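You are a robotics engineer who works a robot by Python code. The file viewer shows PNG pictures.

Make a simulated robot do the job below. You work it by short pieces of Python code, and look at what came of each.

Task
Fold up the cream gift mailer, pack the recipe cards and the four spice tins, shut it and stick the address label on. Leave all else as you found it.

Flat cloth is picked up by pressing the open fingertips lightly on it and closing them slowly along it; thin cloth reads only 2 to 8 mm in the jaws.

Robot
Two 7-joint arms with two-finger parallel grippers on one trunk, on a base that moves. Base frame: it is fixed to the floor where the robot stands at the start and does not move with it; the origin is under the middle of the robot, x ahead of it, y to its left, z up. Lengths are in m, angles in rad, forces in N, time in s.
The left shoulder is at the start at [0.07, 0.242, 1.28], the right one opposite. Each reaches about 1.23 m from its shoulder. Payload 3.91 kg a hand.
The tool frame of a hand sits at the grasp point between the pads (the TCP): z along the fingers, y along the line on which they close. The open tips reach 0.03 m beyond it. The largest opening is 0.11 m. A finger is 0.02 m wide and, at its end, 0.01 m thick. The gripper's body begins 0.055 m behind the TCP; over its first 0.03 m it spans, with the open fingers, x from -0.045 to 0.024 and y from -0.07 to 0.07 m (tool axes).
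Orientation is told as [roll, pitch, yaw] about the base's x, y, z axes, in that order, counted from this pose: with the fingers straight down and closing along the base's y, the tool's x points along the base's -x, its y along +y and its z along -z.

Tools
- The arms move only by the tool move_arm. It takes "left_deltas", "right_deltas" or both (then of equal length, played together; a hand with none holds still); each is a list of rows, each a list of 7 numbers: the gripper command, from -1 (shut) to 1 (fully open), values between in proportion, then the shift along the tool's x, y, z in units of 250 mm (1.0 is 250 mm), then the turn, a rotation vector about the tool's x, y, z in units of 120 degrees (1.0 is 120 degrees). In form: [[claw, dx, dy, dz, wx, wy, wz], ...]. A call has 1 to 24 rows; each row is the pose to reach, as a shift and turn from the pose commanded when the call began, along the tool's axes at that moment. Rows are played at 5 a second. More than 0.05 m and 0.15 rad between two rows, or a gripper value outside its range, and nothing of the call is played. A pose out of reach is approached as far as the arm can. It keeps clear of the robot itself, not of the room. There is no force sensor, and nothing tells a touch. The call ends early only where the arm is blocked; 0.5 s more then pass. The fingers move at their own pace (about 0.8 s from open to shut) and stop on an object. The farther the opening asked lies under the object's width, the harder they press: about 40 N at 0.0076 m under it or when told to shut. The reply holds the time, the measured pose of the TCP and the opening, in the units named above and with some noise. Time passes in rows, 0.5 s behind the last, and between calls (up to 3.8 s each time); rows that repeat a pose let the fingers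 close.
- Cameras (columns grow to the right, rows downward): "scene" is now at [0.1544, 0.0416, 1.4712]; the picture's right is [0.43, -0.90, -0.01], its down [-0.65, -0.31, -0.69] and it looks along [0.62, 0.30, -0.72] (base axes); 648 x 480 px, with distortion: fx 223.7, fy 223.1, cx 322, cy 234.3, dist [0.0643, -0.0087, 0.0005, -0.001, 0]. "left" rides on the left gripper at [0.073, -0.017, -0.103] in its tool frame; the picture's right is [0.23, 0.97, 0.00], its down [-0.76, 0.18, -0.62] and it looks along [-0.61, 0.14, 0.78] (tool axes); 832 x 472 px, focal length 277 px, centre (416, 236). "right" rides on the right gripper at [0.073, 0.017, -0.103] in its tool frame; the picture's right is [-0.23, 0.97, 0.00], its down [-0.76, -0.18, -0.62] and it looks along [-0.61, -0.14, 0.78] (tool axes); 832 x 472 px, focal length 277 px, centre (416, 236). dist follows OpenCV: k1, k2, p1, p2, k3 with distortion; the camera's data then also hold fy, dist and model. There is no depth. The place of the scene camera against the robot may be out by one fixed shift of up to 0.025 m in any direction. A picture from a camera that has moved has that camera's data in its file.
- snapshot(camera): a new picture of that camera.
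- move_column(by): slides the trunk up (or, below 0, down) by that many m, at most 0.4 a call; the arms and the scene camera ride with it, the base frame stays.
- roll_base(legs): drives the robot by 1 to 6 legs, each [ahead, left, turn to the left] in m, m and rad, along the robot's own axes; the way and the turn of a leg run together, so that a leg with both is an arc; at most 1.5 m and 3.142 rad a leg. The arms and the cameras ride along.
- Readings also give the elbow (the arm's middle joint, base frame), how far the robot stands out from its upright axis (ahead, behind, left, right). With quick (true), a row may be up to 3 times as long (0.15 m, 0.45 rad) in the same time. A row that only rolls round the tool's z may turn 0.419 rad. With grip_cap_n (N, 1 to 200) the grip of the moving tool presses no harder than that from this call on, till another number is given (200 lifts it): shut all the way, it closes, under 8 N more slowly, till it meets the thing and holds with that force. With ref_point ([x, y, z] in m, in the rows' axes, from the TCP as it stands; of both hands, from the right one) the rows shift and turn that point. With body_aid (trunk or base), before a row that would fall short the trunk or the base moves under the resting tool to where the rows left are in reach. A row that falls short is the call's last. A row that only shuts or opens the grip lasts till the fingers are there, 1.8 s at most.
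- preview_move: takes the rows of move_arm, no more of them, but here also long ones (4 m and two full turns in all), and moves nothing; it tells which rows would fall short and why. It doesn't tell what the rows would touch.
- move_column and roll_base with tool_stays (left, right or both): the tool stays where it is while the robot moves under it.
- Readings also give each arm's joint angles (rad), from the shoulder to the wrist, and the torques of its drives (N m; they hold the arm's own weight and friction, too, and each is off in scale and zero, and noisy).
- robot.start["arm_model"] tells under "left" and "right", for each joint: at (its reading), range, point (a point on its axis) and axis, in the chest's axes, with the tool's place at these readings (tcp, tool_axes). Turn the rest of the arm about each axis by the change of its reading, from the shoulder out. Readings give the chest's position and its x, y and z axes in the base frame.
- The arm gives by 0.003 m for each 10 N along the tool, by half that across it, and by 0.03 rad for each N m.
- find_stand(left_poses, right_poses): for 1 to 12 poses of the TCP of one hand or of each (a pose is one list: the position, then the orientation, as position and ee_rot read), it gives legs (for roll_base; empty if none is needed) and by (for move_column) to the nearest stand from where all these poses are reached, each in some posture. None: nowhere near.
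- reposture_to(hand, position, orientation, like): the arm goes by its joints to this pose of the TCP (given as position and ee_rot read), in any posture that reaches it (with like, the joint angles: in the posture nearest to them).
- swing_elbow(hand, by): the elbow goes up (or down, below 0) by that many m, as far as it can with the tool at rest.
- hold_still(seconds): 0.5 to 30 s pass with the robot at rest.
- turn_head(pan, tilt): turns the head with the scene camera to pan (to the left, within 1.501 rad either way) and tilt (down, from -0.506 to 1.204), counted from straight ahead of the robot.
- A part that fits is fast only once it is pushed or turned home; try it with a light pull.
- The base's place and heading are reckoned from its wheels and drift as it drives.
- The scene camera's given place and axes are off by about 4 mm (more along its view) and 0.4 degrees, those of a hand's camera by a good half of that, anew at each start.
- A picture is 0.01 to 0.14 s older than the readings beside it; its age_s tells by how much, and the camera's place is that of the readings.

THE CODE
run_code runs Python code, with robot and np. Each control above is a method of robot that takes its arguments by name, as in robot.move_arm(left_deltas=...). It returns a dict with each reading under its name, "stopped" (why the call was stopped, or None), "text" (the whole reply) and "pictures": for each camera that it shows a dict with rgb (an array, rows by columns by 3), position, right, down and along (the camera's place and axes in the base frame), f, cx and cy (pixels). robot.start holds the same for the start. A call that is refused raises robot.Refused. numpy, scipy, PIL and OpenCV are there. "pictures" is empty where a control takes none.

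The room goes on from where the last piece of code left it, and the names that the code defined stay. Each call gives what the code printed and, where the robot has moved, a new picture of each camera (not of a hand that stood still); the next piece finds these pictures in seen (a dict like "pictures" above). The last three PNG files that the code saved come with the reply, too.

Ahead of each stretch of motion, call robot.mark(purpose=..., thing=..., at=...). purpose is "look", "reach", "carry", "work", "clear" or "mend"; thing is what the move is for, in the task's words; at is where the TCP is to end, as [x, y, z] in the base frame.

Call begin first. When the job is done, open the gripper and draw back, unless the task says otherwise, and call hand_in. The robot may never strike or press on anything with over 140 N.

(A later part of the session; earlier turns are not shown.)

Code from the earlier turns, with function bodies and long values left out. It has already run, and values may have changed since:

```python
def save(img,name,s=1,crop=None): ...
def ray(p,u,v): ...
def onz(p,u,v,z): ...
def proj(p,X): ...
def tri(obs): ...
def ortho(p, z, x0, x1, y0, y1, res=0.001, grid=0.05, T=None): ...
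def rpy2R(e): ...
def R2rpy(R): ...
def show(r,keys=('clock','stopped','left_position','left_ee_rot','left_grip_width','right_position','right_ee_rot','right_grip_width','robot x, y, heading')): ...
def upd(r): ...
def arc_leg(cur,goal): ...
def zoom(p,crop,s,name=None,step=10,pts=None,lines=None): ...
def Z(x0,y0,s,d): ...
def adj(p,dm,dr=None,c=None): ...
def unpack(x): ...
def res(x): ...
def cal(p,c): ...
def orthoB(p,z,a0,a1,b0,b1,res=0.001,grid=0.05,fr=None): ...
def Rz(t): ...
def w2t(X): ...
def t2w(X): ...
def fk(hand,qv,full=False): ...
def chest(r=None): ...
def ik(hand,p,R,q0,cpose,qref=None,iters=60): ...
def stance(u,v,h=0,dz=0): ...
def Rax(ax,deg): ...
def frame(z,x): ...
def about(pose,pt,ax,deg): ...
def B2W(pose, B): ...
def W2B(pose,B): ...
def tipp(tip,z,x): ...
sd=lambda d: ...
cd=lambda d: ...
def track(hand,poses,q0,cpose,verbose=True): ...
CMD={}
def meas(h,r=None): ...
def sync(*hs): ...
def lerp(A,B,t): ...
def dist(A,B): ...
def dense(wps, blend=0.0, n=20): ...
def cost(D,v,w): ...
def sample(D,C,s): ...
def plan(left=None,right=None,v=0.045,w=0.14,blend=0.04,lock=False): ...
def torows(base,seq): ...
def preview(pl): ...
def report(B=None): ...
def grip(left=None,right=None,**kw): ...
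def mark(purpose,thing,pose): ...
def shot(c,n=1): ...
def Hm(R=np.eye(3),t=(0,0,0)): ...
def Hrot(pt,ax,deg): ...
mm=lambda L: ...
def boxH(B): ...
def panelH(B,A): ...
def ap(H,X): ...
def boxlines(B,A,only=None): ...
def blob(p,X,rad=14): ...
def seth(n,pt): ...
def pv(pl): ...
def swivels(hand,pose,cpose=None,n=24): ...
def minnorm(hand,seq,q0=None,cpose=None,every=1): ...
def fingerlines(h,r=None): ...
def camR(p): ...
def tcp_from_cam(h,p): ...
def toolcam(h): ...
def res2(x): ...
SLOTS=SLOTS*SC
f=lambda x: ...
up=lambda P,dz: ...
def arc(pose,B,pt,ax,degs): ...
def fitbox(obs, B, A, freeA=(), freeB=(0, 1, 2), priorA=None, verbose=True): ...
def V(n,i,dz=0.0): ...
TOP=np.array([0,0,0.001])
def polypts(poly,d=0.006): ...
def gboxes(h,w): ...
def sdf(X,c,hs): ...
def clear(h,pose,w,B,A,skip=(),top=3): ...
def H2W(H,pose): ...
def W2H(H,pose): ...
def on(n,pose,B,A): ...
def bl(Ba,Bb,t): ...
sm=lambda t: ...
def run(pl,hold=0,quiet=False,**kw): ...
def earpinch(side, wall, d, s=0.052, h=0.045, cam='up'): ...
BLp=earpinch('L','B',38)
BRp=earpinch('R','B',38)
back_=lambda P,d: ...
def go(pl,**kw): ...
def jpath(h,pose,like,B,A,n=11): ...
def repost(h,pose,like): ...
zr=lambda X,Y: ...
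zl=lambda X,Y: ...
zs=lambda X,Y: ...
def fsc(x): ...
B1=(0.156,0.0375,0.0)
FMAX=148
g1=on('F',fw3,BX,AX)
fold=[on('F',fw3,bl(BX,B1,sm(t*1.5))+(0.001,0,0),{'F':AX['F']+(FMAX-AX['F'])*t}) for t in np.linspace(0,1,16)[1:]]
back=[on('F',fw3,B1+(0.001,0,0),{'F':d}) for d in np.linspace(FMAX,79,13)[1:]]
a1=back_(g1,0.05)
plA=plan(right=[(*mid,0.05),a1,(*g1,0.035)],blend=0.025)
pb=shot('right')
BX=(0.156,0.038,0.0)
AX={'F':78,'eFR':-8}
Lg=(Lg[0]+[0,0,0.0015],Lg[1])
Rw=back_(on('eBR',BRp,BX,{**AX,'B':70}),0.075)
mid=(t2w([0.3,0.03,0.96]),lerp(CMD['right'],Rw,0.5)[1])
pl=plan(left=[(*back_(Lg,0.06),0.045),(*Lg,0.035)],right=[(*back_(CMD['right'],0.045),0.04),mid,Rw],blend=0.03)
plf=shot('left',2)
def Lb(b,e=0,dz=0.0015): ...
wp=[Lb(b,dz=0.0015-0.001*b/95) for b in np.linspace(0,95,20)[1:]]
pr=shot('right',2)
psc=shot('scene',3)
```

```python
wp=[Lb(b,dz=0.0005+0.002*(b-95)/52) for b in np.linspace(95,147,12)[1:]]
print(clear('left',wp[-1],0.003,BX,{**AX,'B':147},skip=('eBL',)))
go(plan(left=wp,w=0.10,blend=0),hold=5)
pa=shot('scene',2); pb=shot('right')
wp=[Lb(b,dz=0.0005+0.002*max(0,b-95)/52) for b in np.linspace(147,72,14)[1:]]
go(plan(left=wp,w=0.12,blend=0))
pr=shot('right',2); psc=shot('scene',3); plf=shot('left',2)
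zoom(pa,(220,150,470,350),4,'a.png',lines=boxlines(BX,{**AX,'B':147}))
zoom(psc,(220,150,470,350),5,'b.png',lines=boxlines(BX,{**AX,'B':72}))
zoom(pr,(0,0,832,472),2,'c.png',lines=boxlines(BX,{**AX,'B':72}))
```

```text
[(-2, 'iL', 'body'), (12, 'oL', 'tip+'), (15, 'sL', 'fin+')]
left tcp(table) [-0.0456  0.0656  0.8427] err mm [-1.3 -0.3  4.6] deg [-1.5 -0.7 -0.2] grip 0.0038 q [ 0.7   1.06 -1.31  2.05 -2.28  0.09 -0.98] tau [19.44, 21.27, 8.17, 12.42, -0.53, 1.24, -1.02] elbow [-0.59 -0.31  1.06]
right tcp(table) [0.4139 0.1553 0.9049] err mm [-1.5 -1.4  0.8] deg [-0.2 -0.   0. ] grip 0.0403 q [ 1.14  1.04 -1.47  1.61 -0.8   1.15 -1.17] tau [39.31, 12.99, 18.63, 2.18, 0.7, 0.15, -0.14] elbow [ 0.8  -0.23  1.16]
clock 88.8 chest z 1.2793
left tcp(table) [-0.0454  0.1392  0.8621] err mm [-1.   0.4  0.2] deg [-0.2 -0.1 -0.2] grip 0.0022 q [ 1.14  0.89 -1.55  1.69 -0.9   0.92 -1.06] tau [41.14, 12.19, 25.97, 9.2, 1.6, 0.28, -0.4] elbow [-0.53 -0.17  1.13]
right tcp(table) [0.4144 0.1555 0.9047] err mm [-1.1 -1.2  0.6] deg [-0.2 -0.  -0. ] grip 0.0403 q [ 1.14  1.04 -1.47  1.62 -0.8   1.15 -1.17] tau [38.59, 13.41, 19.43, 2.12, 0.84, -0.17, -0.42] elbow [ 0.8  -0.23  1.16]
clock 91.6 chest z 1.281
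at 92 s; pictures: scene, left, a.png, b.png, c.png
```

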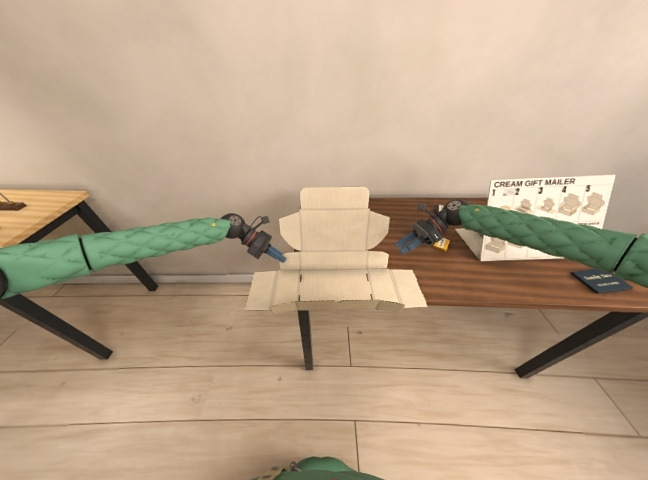

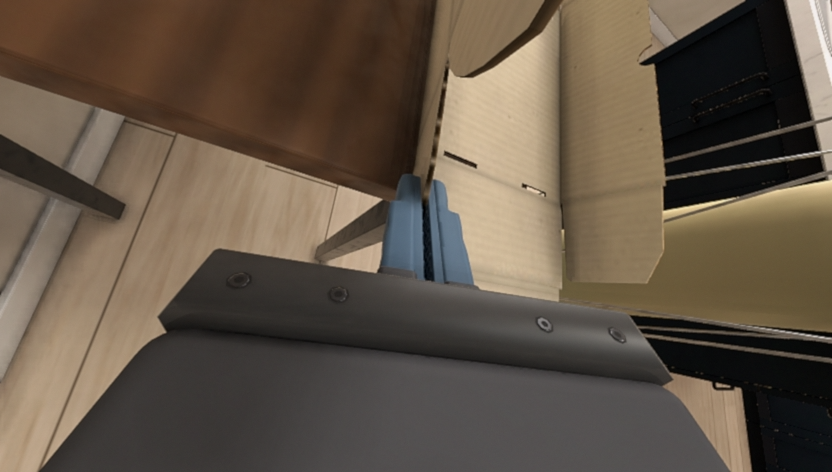

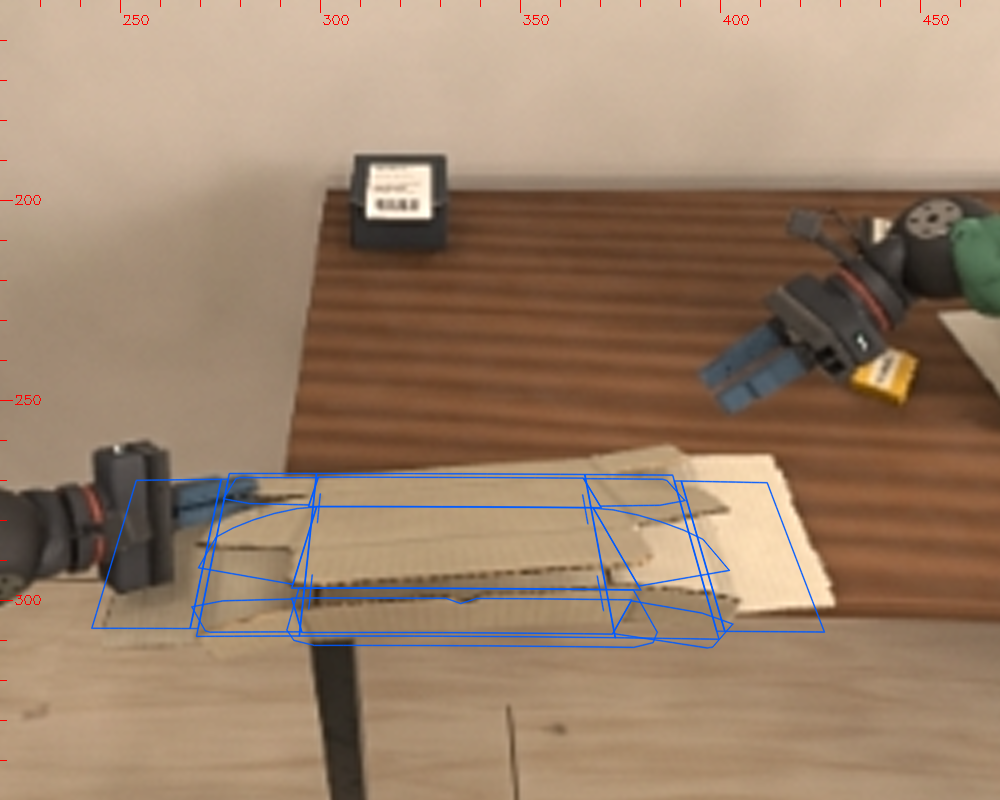

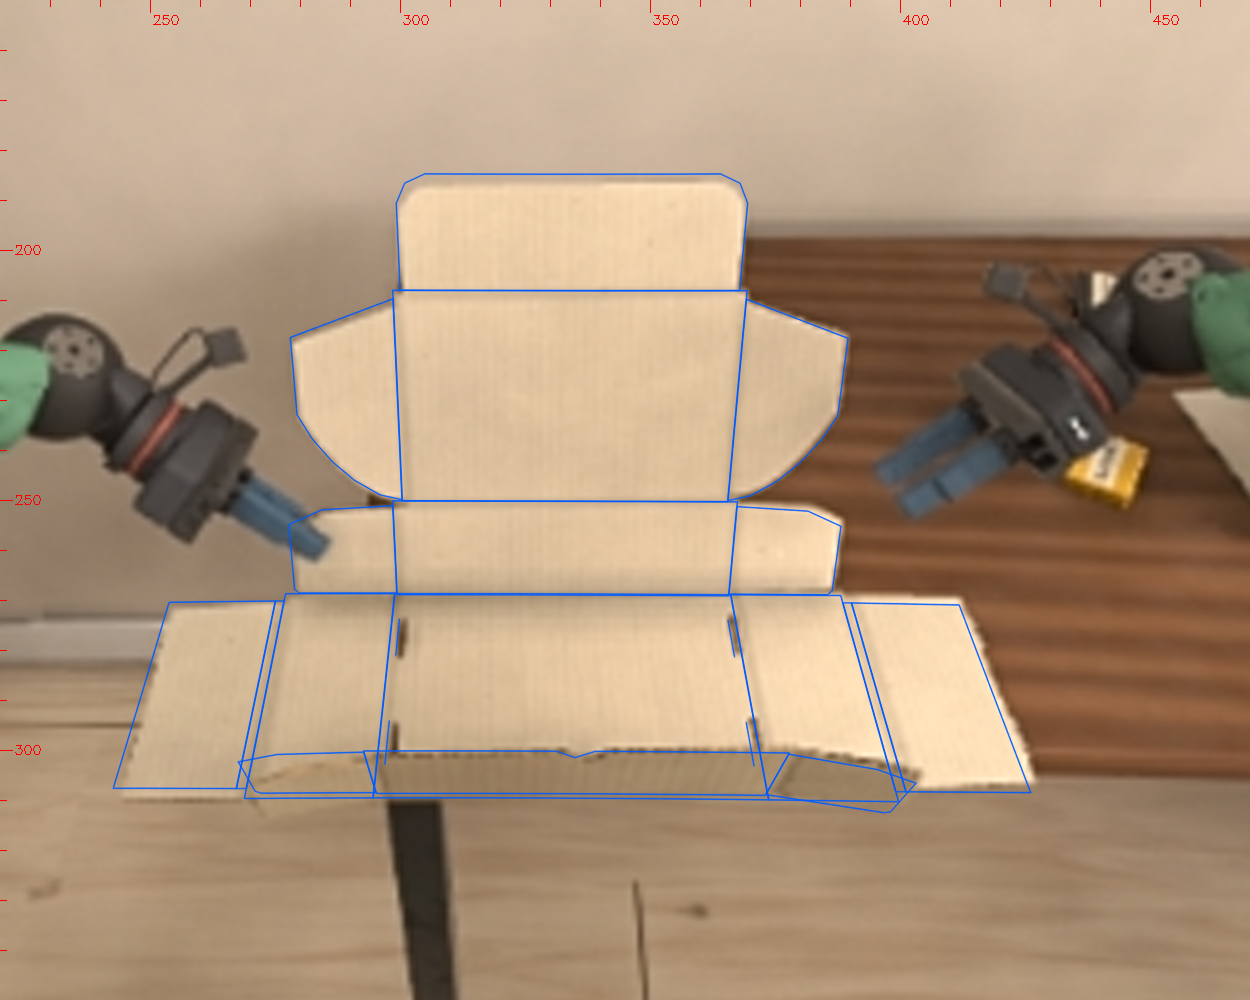

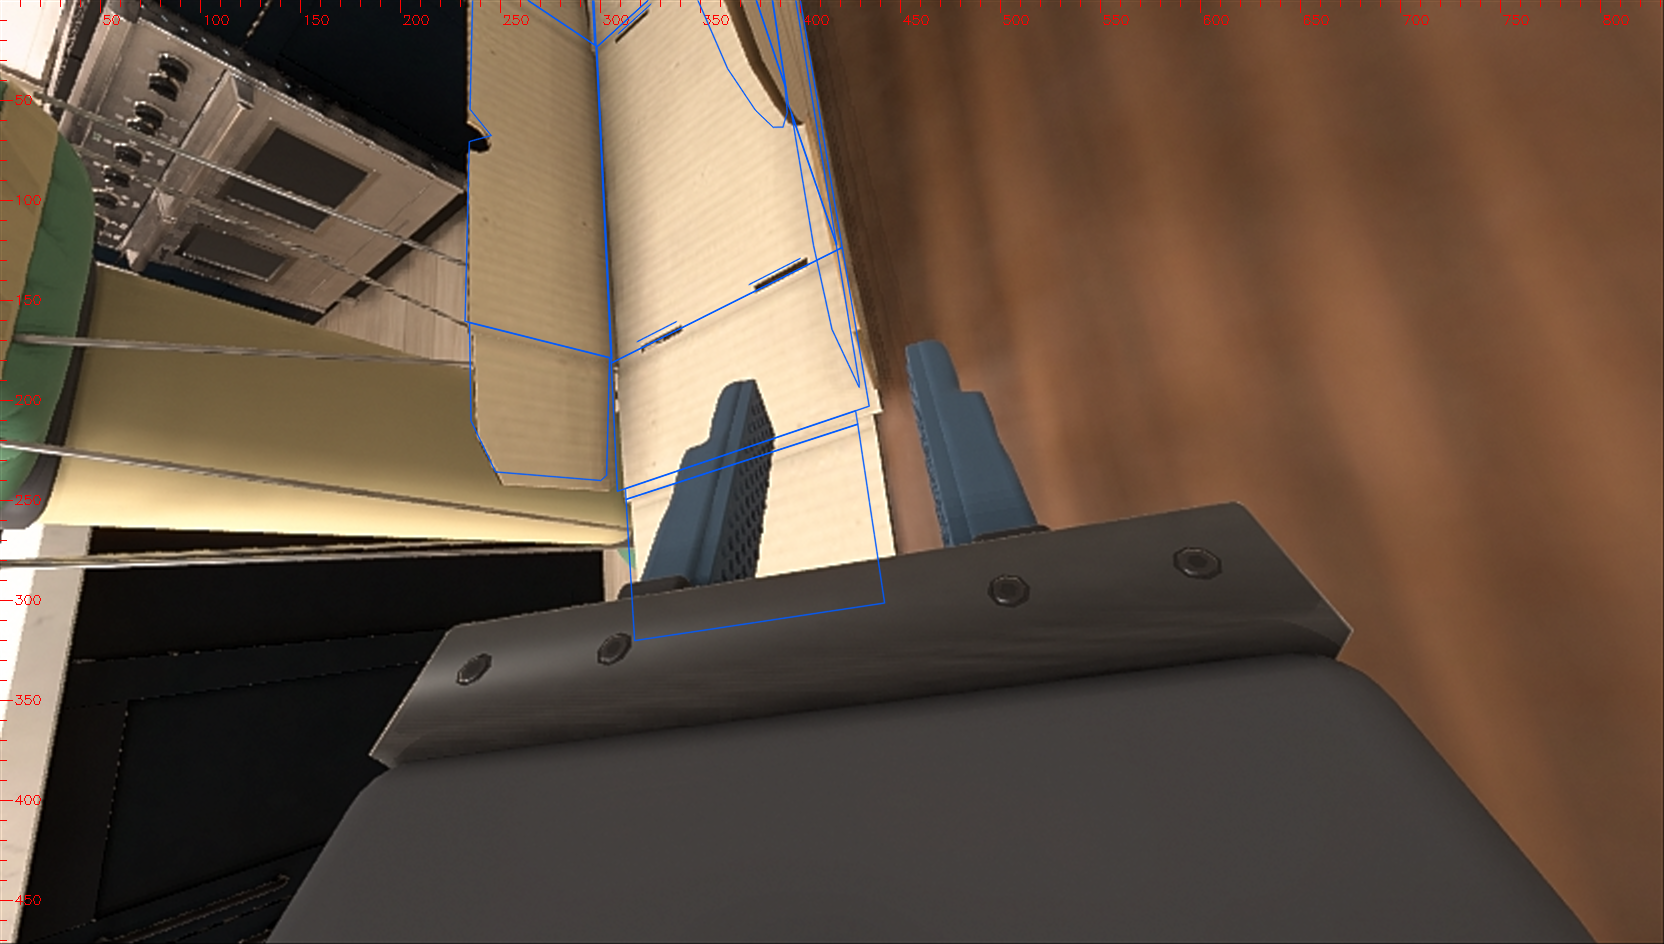

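```python
zoom(pr,(220,0,480,260),5,'a.png')
zoom(plf,(400,0,700,300),4,'b.png',lines=boxlines(BX,{**AX,'B':72}))
```

```text
at 92 s; pictures: a.png, b.png
```

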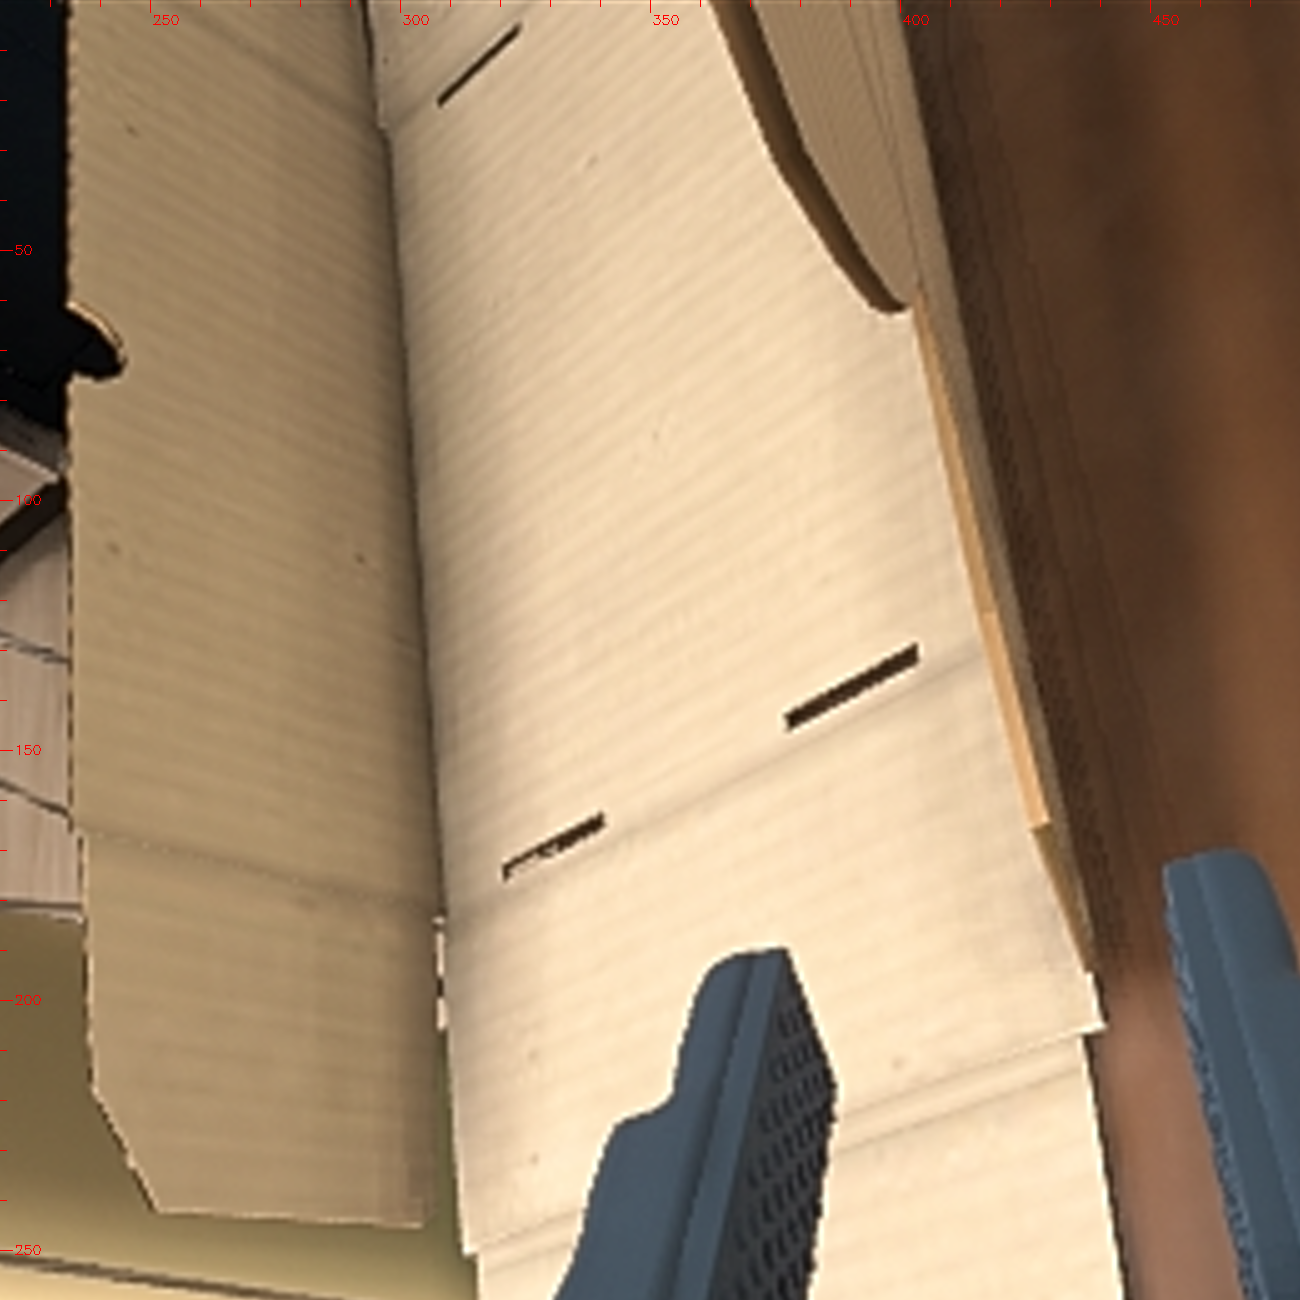

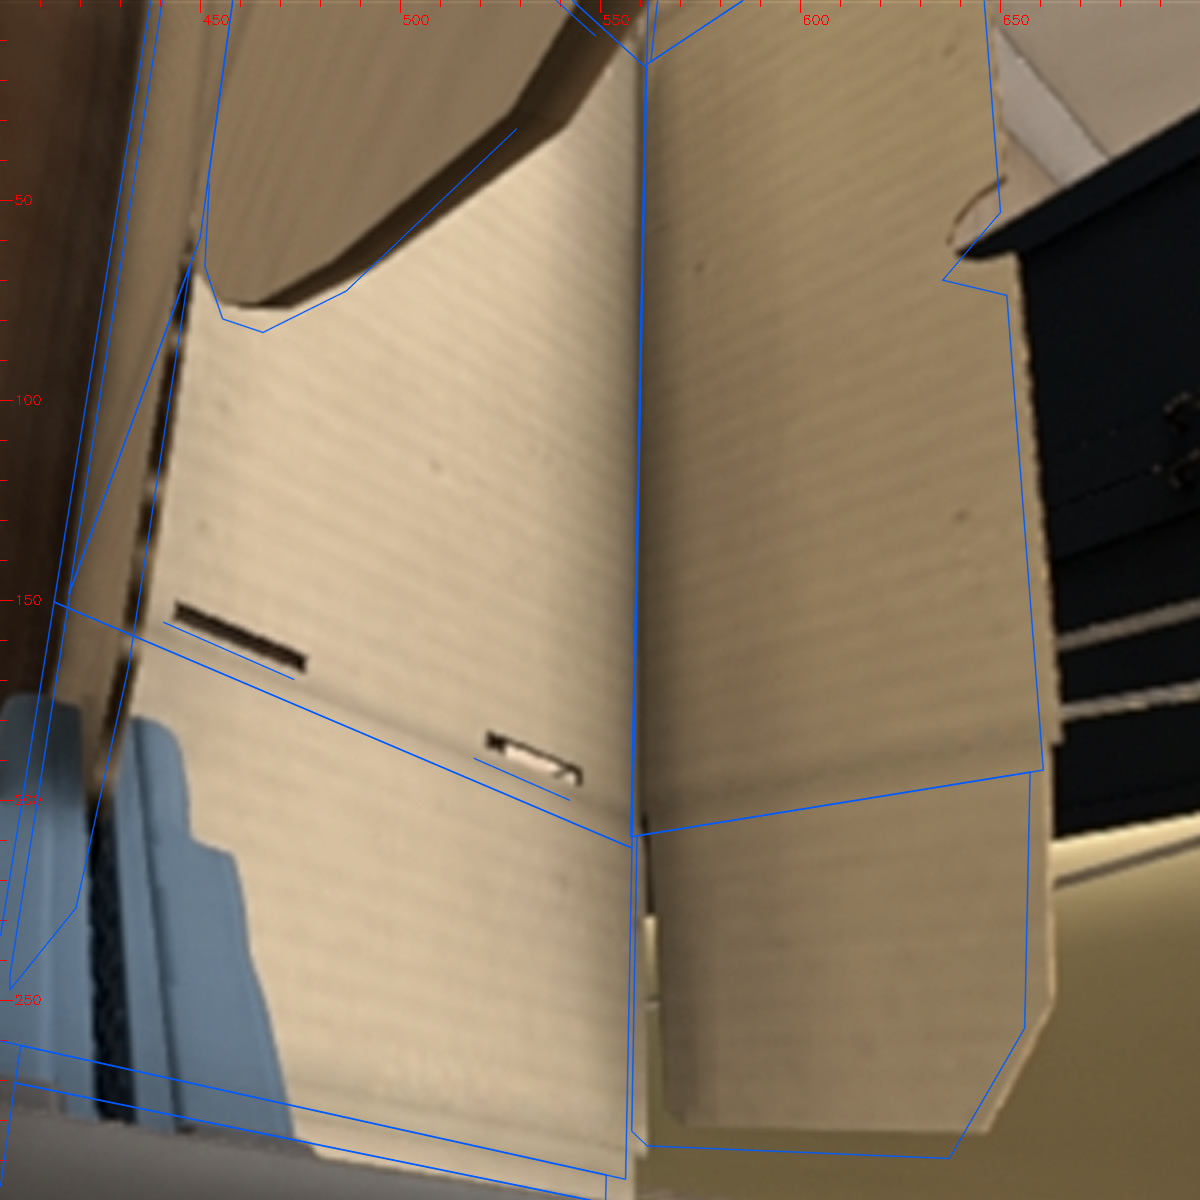

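```python
zr=lambda X,Y:(220+X/5,Y/5); zl=lambda X,Y:(400+X/4,Y/4)
o=[(pr,'base',SLOTS[2]+TOP,*zr(553,846)),(pr,'base',SLOTS[3]+TOP,*zr(852,687)),(pr,'base',SLOTS[0]+TOP,*zr(480,65)),
 (pr,'F',V('F',2),*zr(72,830)),(pr,'eFR',V('eFR',3),*zr(156,1212)),(pr,'eBR',V('eBR',3),*zr(1040,824)),(pr,'eBR',V('eBR',4),*zr(990,612)),(pr,'oR',V('oR',2,.001),*zr(1104,1024)),
 (plf,'base',SLOTS[1]+TOP,*zl(241,637)),(plf,'base',SLOTS[0]+TOP,*zl(534,758)),(plf,'F',V('F',6),*zl(1061,742)),(plf,'eFL',V('eFL',3),*zl(988,1132))]
BX,AX=fitbox(o,BX,{'F':78,'B':72},['F','eFR','eFL','eBR'],(0,1,2,3))
BX=BX[:3]
Lh=W2H(panelH(BX,AX)['eBL'],CMD['left']); print(Lh[0]-BLp[0],np.degrees(dist(Lh,BLp)[1]))
Rg=on('eBR',BRp,BX,AX)
plR=plan(right=[(*Rg,0.02)],v=0.025); print([clear('right',x[:2],x[2],BX,AX,top=1)[0] for x in plR['right']])
for EM in(135,142,148):
    wl=[on('eBL',Lh,BX,{**AX,'eBL':e}) for e in np.linspace(0,EM,13)[1:]]
    wr=[on('eBR',BRp,BX,{**AX,'eBR':e}) for e in np.linspace(0,EM,13)[1:]]
    print(EM,clear('left',wl[-1],0.003,BX,{**AX,'eBL':EM},skip=('eBL',),top=2))
    print(pv({'left':[(*CMD['left'],0)]+[(*x,0) for x in wl],'right':[(*Rg,0.006)]*13}))
    lrest=on('eBL',Lh,BX,{**AX,'eBL':70})
    print(pv({'left':[(*wl[2],0),(*lrest,0)]+[(*lrest,0)]*12,'right':[(*Rg,0)]*2+[(*x,0) for x in wr]}))
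```

```text
B [0.1613 0.0387 1.3481 0.0005 0.     0.    ] A {'F': 76.7, 'B': 72.0, 'eFR': -5.4, 'eFL': -14.6, 'eBR': -2.2} res [-0.6  0.  -0.8  0.2 -0.3  0.4 -1.5  0.7 -0.5 -0.8  0.2 -1.1 -1.1 -1.1 -0.6 -0.6  0.5 -0.6 -0.4 -0.3 -2.5 -0.1 -1.2 -1.8]
[-0.0029  0.0017 -0.0037] 1.3480564693318644
[(29, 'eBR', 'tip+'), (11, 'eBR', 'tip+'), (9, 'eBR', 'tip+'), (9, 'eBR', 'fin-')]
135 [(28, 'B', 'tip+'), (34, 'lid', 'body')]
every row is in reach
every row is in reach
142 [(19, 'lid', 'body'), (23, 'B', 'tip+')]
every row is in reach
every row is in reach
148 [(7, 'lid', 'body'), (18, 'B', 'tip+')]
every row is in reach
every row is in reach
at 92 s; pictures: scene
```

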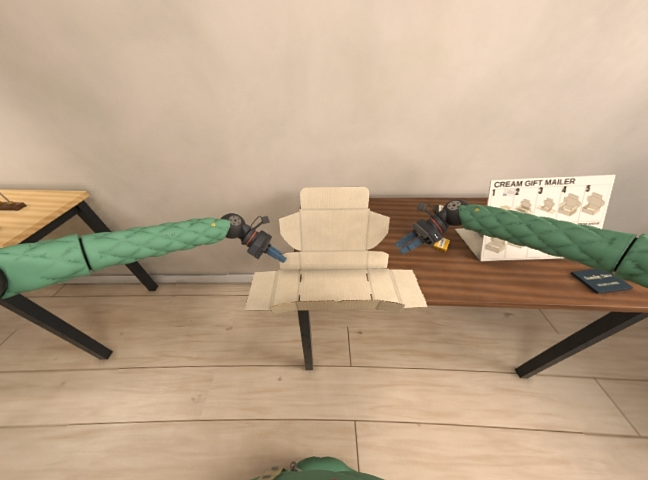

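```python
mark('reach','right back ear of the mailer',Rg)
go(plan(right=[(*back_(Rg,0.02),0.03),(*Rg,0.02),(*Rg,0.007)],v=0.03,blend=0),quiet=True)
EM=145
Le=lambda e:on('eBL',Lh,BX,{**AX,'eBL':e})
mark('work','left back ear of the mailer',Le(EM))
go(plan(left=[Le(e) for e in np.linspace(0,EM,25)[1:]],w=0.14,blend=0),hold=3)
pa=shot('scene',2)
go(plan(left=[Le(e) for e in np.linspace(EM,75,13)[1:]],w=0.14,blend=0),quiet=True)
grip(left=0.04)
pr=shot('right',2); psc=shot('scene',3); plf=shot('left',2)
zoom(pa,(220,150,470,350),4,'a.png',lines=boxlines(BX,{**AX,'eBL':EM}))
zoom(psc,(220,150,470,350),5,'b.png',lines=boxlines(BX,{**AX,'eBL':75}))
zoom(plf,(0,0,832,472),2,'c.png',lines=boxlines(BX,{**AX,'eBL':75}))
```

```text
left tcp(table) [0.097  0.094  0.8782] err mm [-0.4  1.2  0.3] deg [-0.2 -0.2 -0.1] grip 0.0022 q [ 1.35  0.32 -1.82  1.82 -2.14  2.02  2.38] tau [47.17, -0.31, 24.81, 9.29, 0.33, 0.64, -0.28] elbow [-0.27 -0.    1.16]
right tcp(table) [0.358  0.1463 0.8595] err mm [-1.1 -0.6 -1. ] deg [-0.  -0.1 -0.2] grip 0.0072 q [ 1.11  0.97 -1.5   1.62 -0.84  1.08 -1.21] tau [38.99, 13.55, 19.54, 4.66, 0.7, 0.11, -0.19] elbow [ 0.78 -0.21  1.13]
clock 97.7 chest z 1.2797
left tcp(table) [0.0125 0.065  0.8873] err mm [ 0.6 -0.3  1.1] deg [-0.   0.1 -0.1] grip 0.04 q [ 1.52  0.77 -2.04  2.21 -2.58  1.02  1.6 ] tau [38.95, 2.49, 21.36, 9.74, -0.32, 0.19, -0.31] elbow [-0.48 -0.1   1.25]
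right tcp(table) [0.3579 0.1464 0.8594] err mm [-1.2 -0.6 -1.1] deg [-0.  -0.1 -0.2] grip 0.0072 q [ 1.11  0.97 -1.5   1.62 -0.84  1.08 -1.22] tau [39.67, 12.16, 17.46, 4.16, 0.94, -0.02, -0.29] elbow [ 0.78 -0.21  1.13]
clock 100.9 chest z 1.281
at 101 s; pictures: scene, right, left, a.png, b.png, c.png
```

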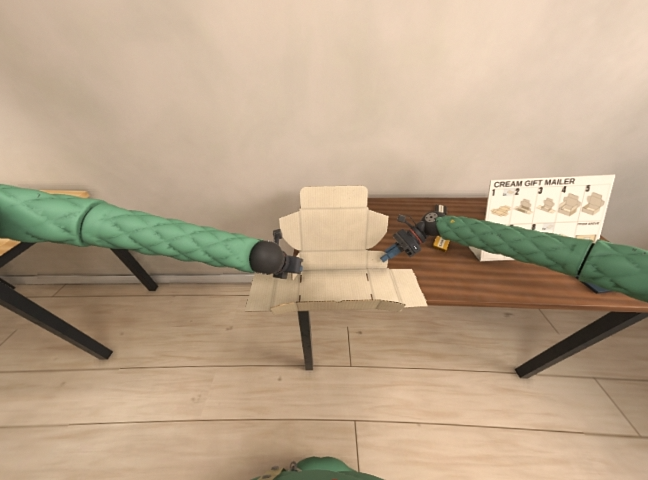

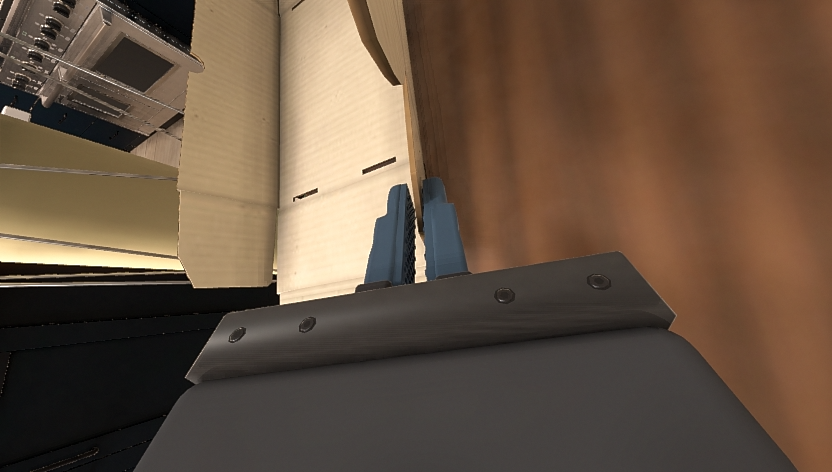

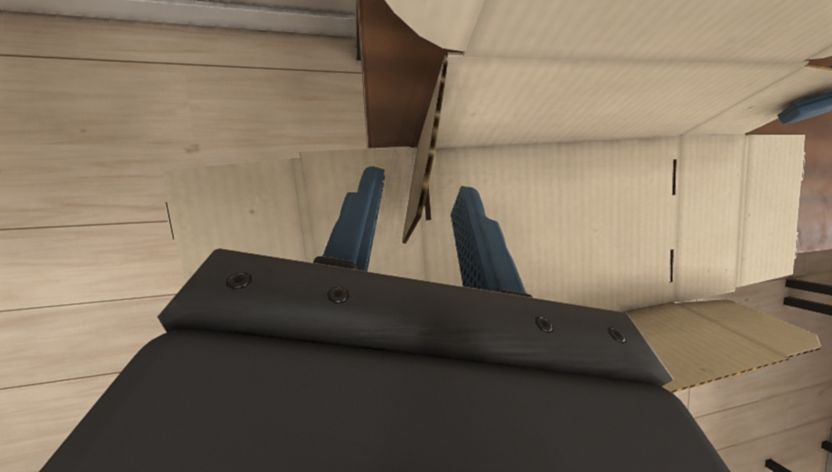

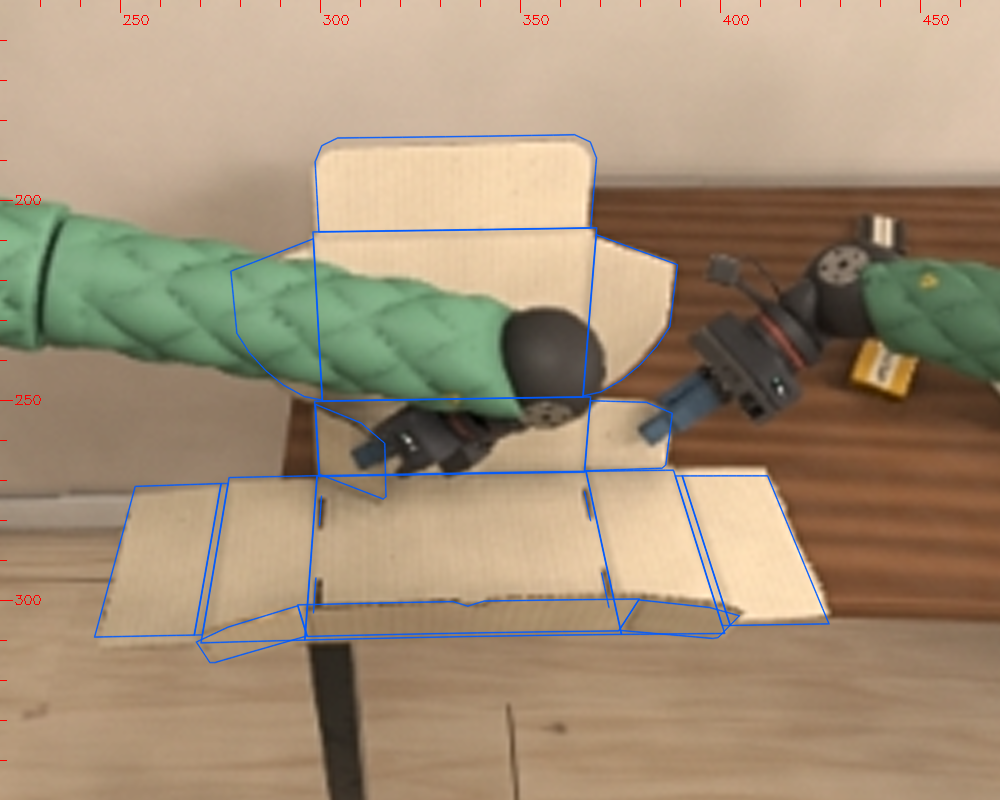

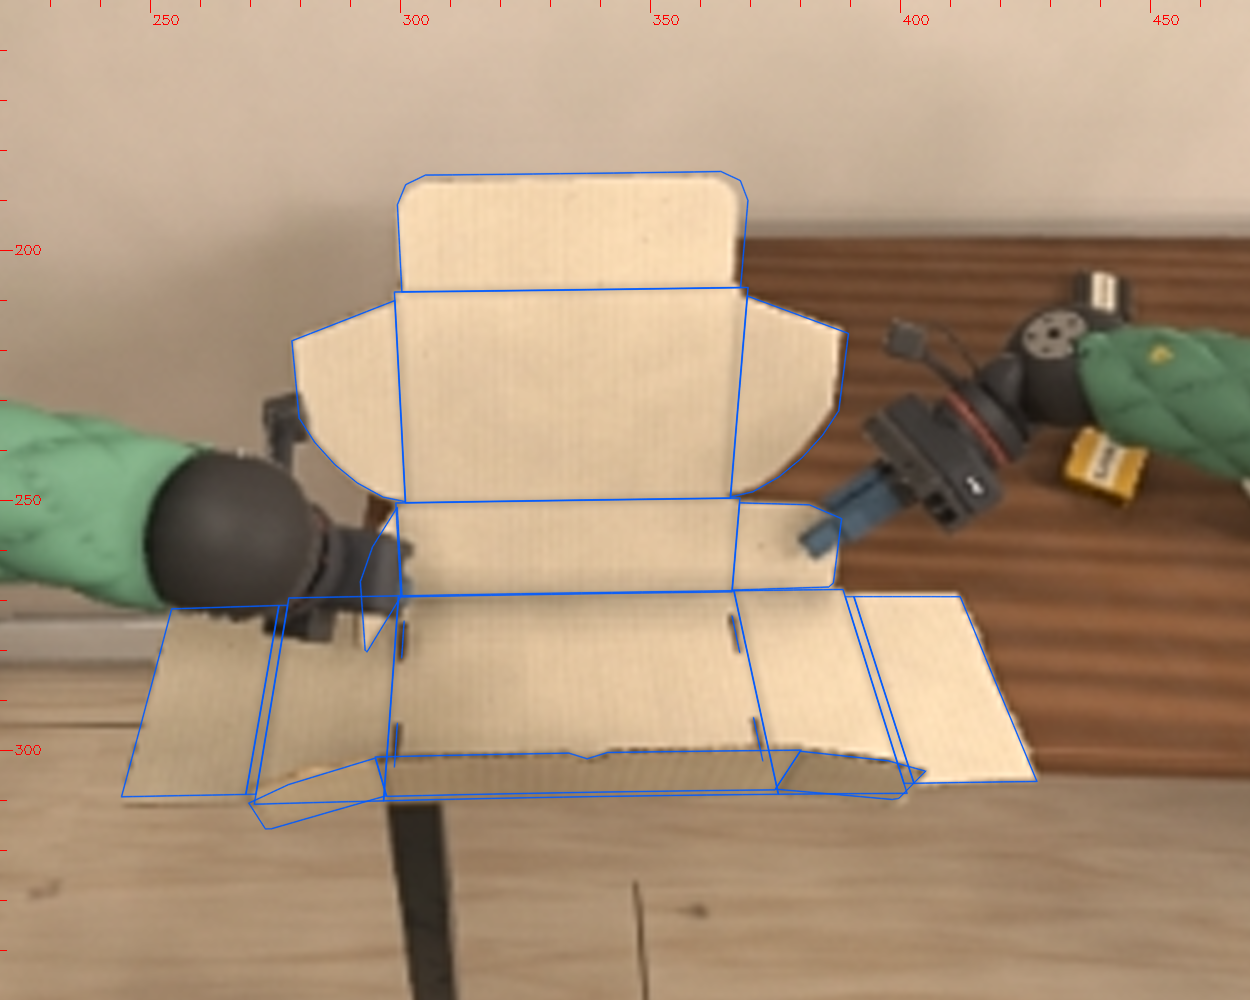

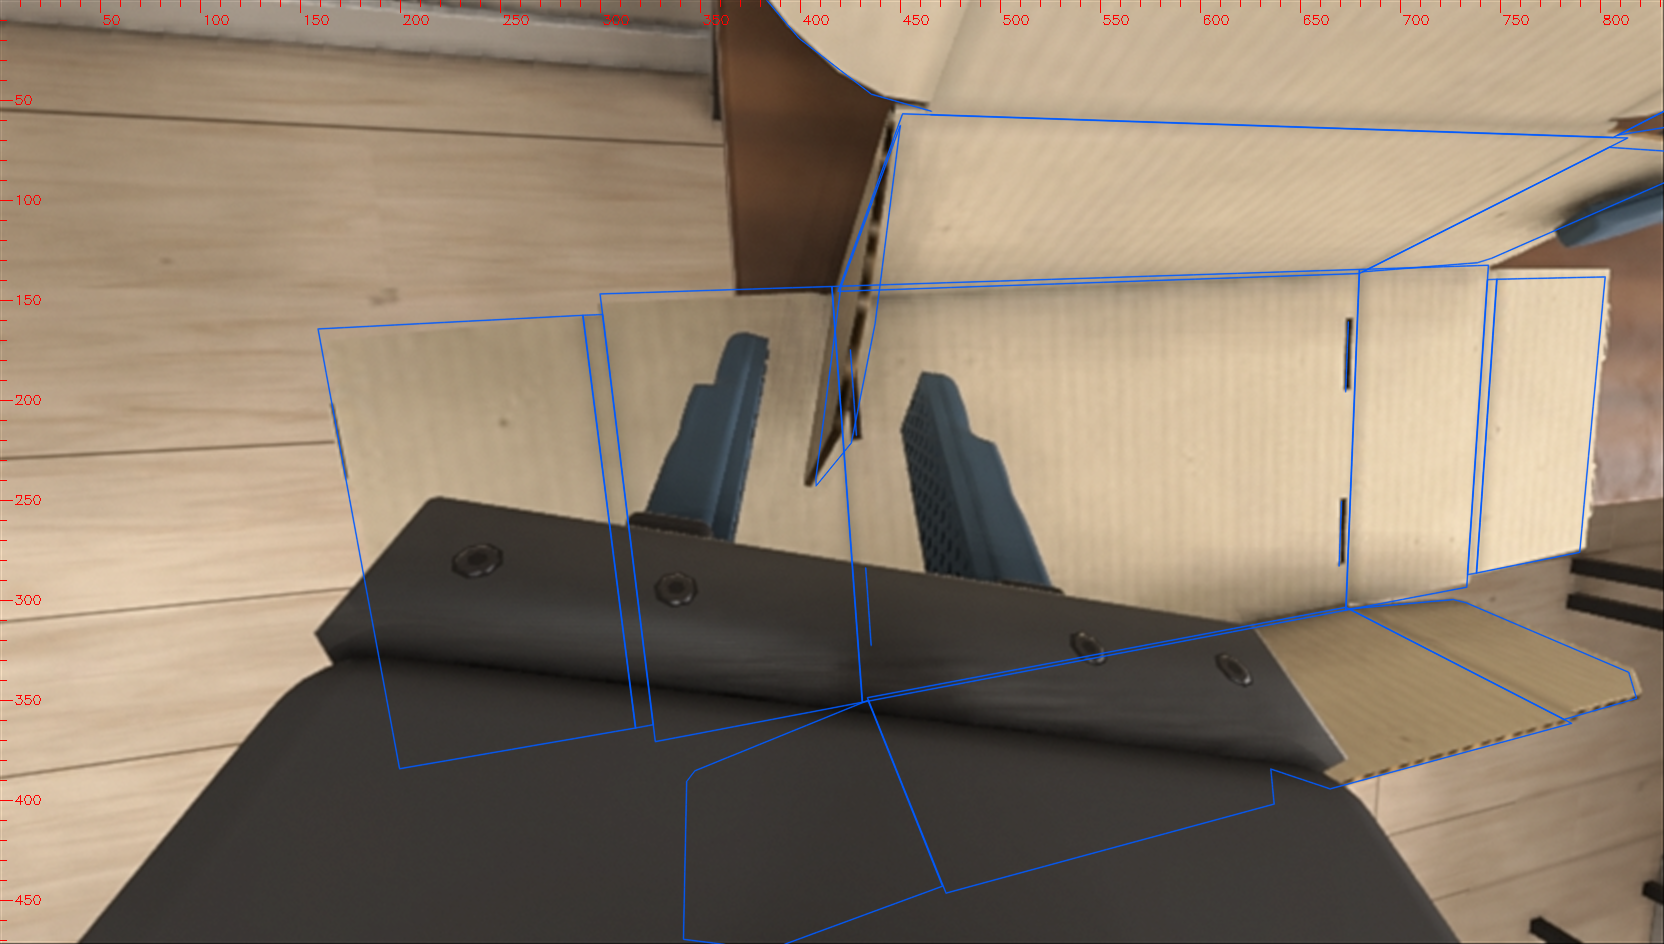

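```python
AX['eBL']=73
FLp=earpinch('L','F',68,s=0.056,h=0.046); FRp=earpinch('R','F',68,s=0.056,h=0.046)
for e in(150,156,160): print(e,clear('left',on('eFL',FLp,BX,{**AX,'eFL':e}),0.003,BX,{**AX,'eFL':e},skip=('eFL',)))
Lg=on('eFL',FLp,BX,AX)
plL=plan(left=[(*back_(CMD['left'],0.055),0.04),back_(Lg,0.06),(*Lg,0.025)],blend=0.03)
print([clear('left',x[:2],x[2],BX,AX,top=1)[0] for x in plL['left']])
Re=lambda e:on('eBR',BRp,BX,{**AX,'eBR':e})
wr=[Re(e) for e in np.linspace(AX['eBR'],EM,25)[1:]]
print(pv({'left':plL['left'][1::2]+[(*Lg,0.007)]*13,'right':[(*CMD['right'],0.007)]*(len(plL['left'][1::2])+1)+[(*x,0) for x in wr[1::2]]}))
_=minnorm('left',plL['left']+[on('eFL',FLp,BX,{**AX,'eFL':e}) for e in range(0,161,10)],every=4)
```

```text
150 [(10, 'F', 'fin-'), (45, 'base', 'tip-'), (54, 'table', 'tip+')]
156 [(4, 'F', 'fin-'), (44, 'base', 'tip-'), (54, 'table', 'tip+')]
160 [(0, 'F', 'fin-'), (43, 'base', 'tip-'), (54, 'table', 'tip+')]
[(18, 'eBL', 'tip+'), (36, 'eBL', 'tip-'), (47, 'eBL', 'tip-'), (52, 'F', 'fin+'), (39, 'eFL', 'tip+'), (25, 'eFL', 'tip+'), (18, 'eFL', 'tip+'), (23, 'eFL', 'tip+'), (26, 'eFL', 'tip+'), (13, 'eFL', 'tip+'), (11, 'eFL', 'fin+')]
every row is in reach
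0 [ 1.54  0.79 -2.04  2.24 -2.55  1.03  1.59] 0.000 [-0.49 -0.11  1.25]
4 [ 1.68  0.88 -2.2   2.39 -2.55  0.9   1.16] 0.000 [-0.53 -0.15  1.3 ]
8 [ 1.82  0.89 -2.42  2.47 -2.55  0.76  0.7 ] 0.000 [-0.54 -0.16  1.34]
12 [ 1.89  0.7  -2.54  2.31 -2.3   0.51  0.14] 0.000 [-0.47 -0.1   1.39]
16 [ 1.97  0.52 -2.55  2.15 -1.54  0.51 -1.07] 0.000 [-0.38 -0.06  1.44]
20 [ 1.93  0.37 -2.45  2.05 -1.36  0.79 -1.76] 0.000 [-0.31 -0.02  1.44]
24 [ 1.93  0.18 -2.43  2.03 -1.43  0.96 -2.19] 0.000 [-0.21 -0.    1.44]
27 [ 1.94  0.04 -2.44  2.08 -1.58  1.03 -2.45] 0.000 [-0.13  0.    1.45]
at 101 s; pictures: scene
```

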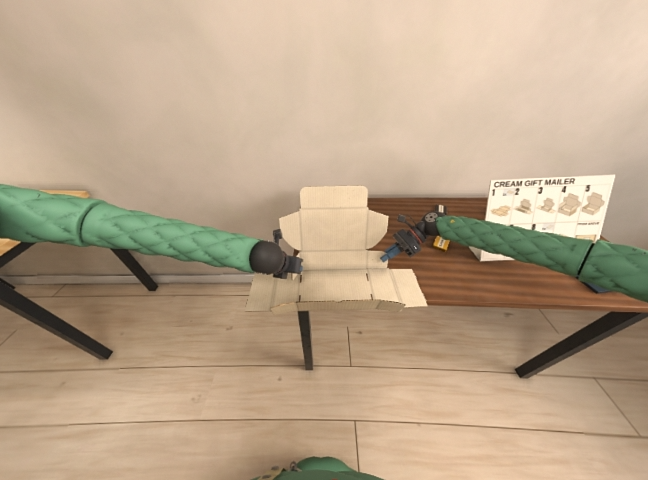

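```python
mark('reach','left front ear of the mailer',Lg)
go(plL,quiet=True)
grip(left=0.007,right=0.0,quiet=True)
mark('work','right back ear of the mailer',Re(EM))
go(plan(right=wr,w=0.14,blend=0),hold=3)
pa=shot('scene',2)
go(plan(right=[Re(e) for e in np.linspace(EM,75,13)[1:]],w=0.14,blend=0),quiet=True)
grip(right=0.04)
pr=shot('right',2); psc=shot('scene',3); plf=shot('left',2)
zoom(pa,(220,150,470,350),4,'a.png',lines=boxlines(BX,{**AX,'eBR':EM}))
zoom(plf,(0,0,832,472),2,'b.png',lines=boxlines(BX,{**AX,'eBR':73}))
zoom(pr,(0,0,832,472),2,'c.png',lines=boxlines(BX,{**AX,'eBR':73}))
```

```text
left tcp(table) [-0.0259 -0.0799  0.8696] err mm [-0.1  0.4  0.6] deg [-0.2  0.1 -0. ] grip 0.0078 q [ 1.48  0.95 -2.12  2.42 -2.52  0.89  0.46] tau [30.76, 3.58, 17.12, 12.19, -0.01, 0.0, -0.25] elbow [-0.55 -0.17  1.23]
right tcp(table) [0.2222 0.0993 0.8756] err mm [-0.4 -0.5  0.8] deg [ 0.5  0.  -0.1] grip 0.002 q [ 1.31  0.5  -1.78  1.91 -2.28  2.02  2.26] tau [41.11, 1.67, 15.33, 4.65, 0.61, 0.22, -0.24] elbow [ 0.58 -0.04  1.14]
clock 110.0 chest z 1.2805
left tcp(table) [-0.0236 -0.0802  0.8691] err mm [2.1 0.1 0.1] deg [-0.2  0.1  0.1] grip 0.0079 q [ 1.48  0.95 -2.12  2.42 -2.52  0.88  0.45] tau [31.55, 3.28, 18.68, 13.46, -0.04, 0.08, -0.27] elbow [-0.56 -0.18  1.23]
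right tcp(table) [0.304  0.0747 0.8829] err mm [-0.8  1.2 -1. ] deg [ 0.1  0.2 -0. ] grip 0.0402 q [ 1.47  0.98 -1.98  2.22 -2.56  0.91  1.38] tau [33.79, 2.69, 16.88, 4.79, -0.38, -0.29, -0.19] elbow [ 0.79 -0.19  1.23]
clock 113.2 chest z 1.2804
at 113 s; pictures: scene, right, left, a.png, b.png, c.png
```

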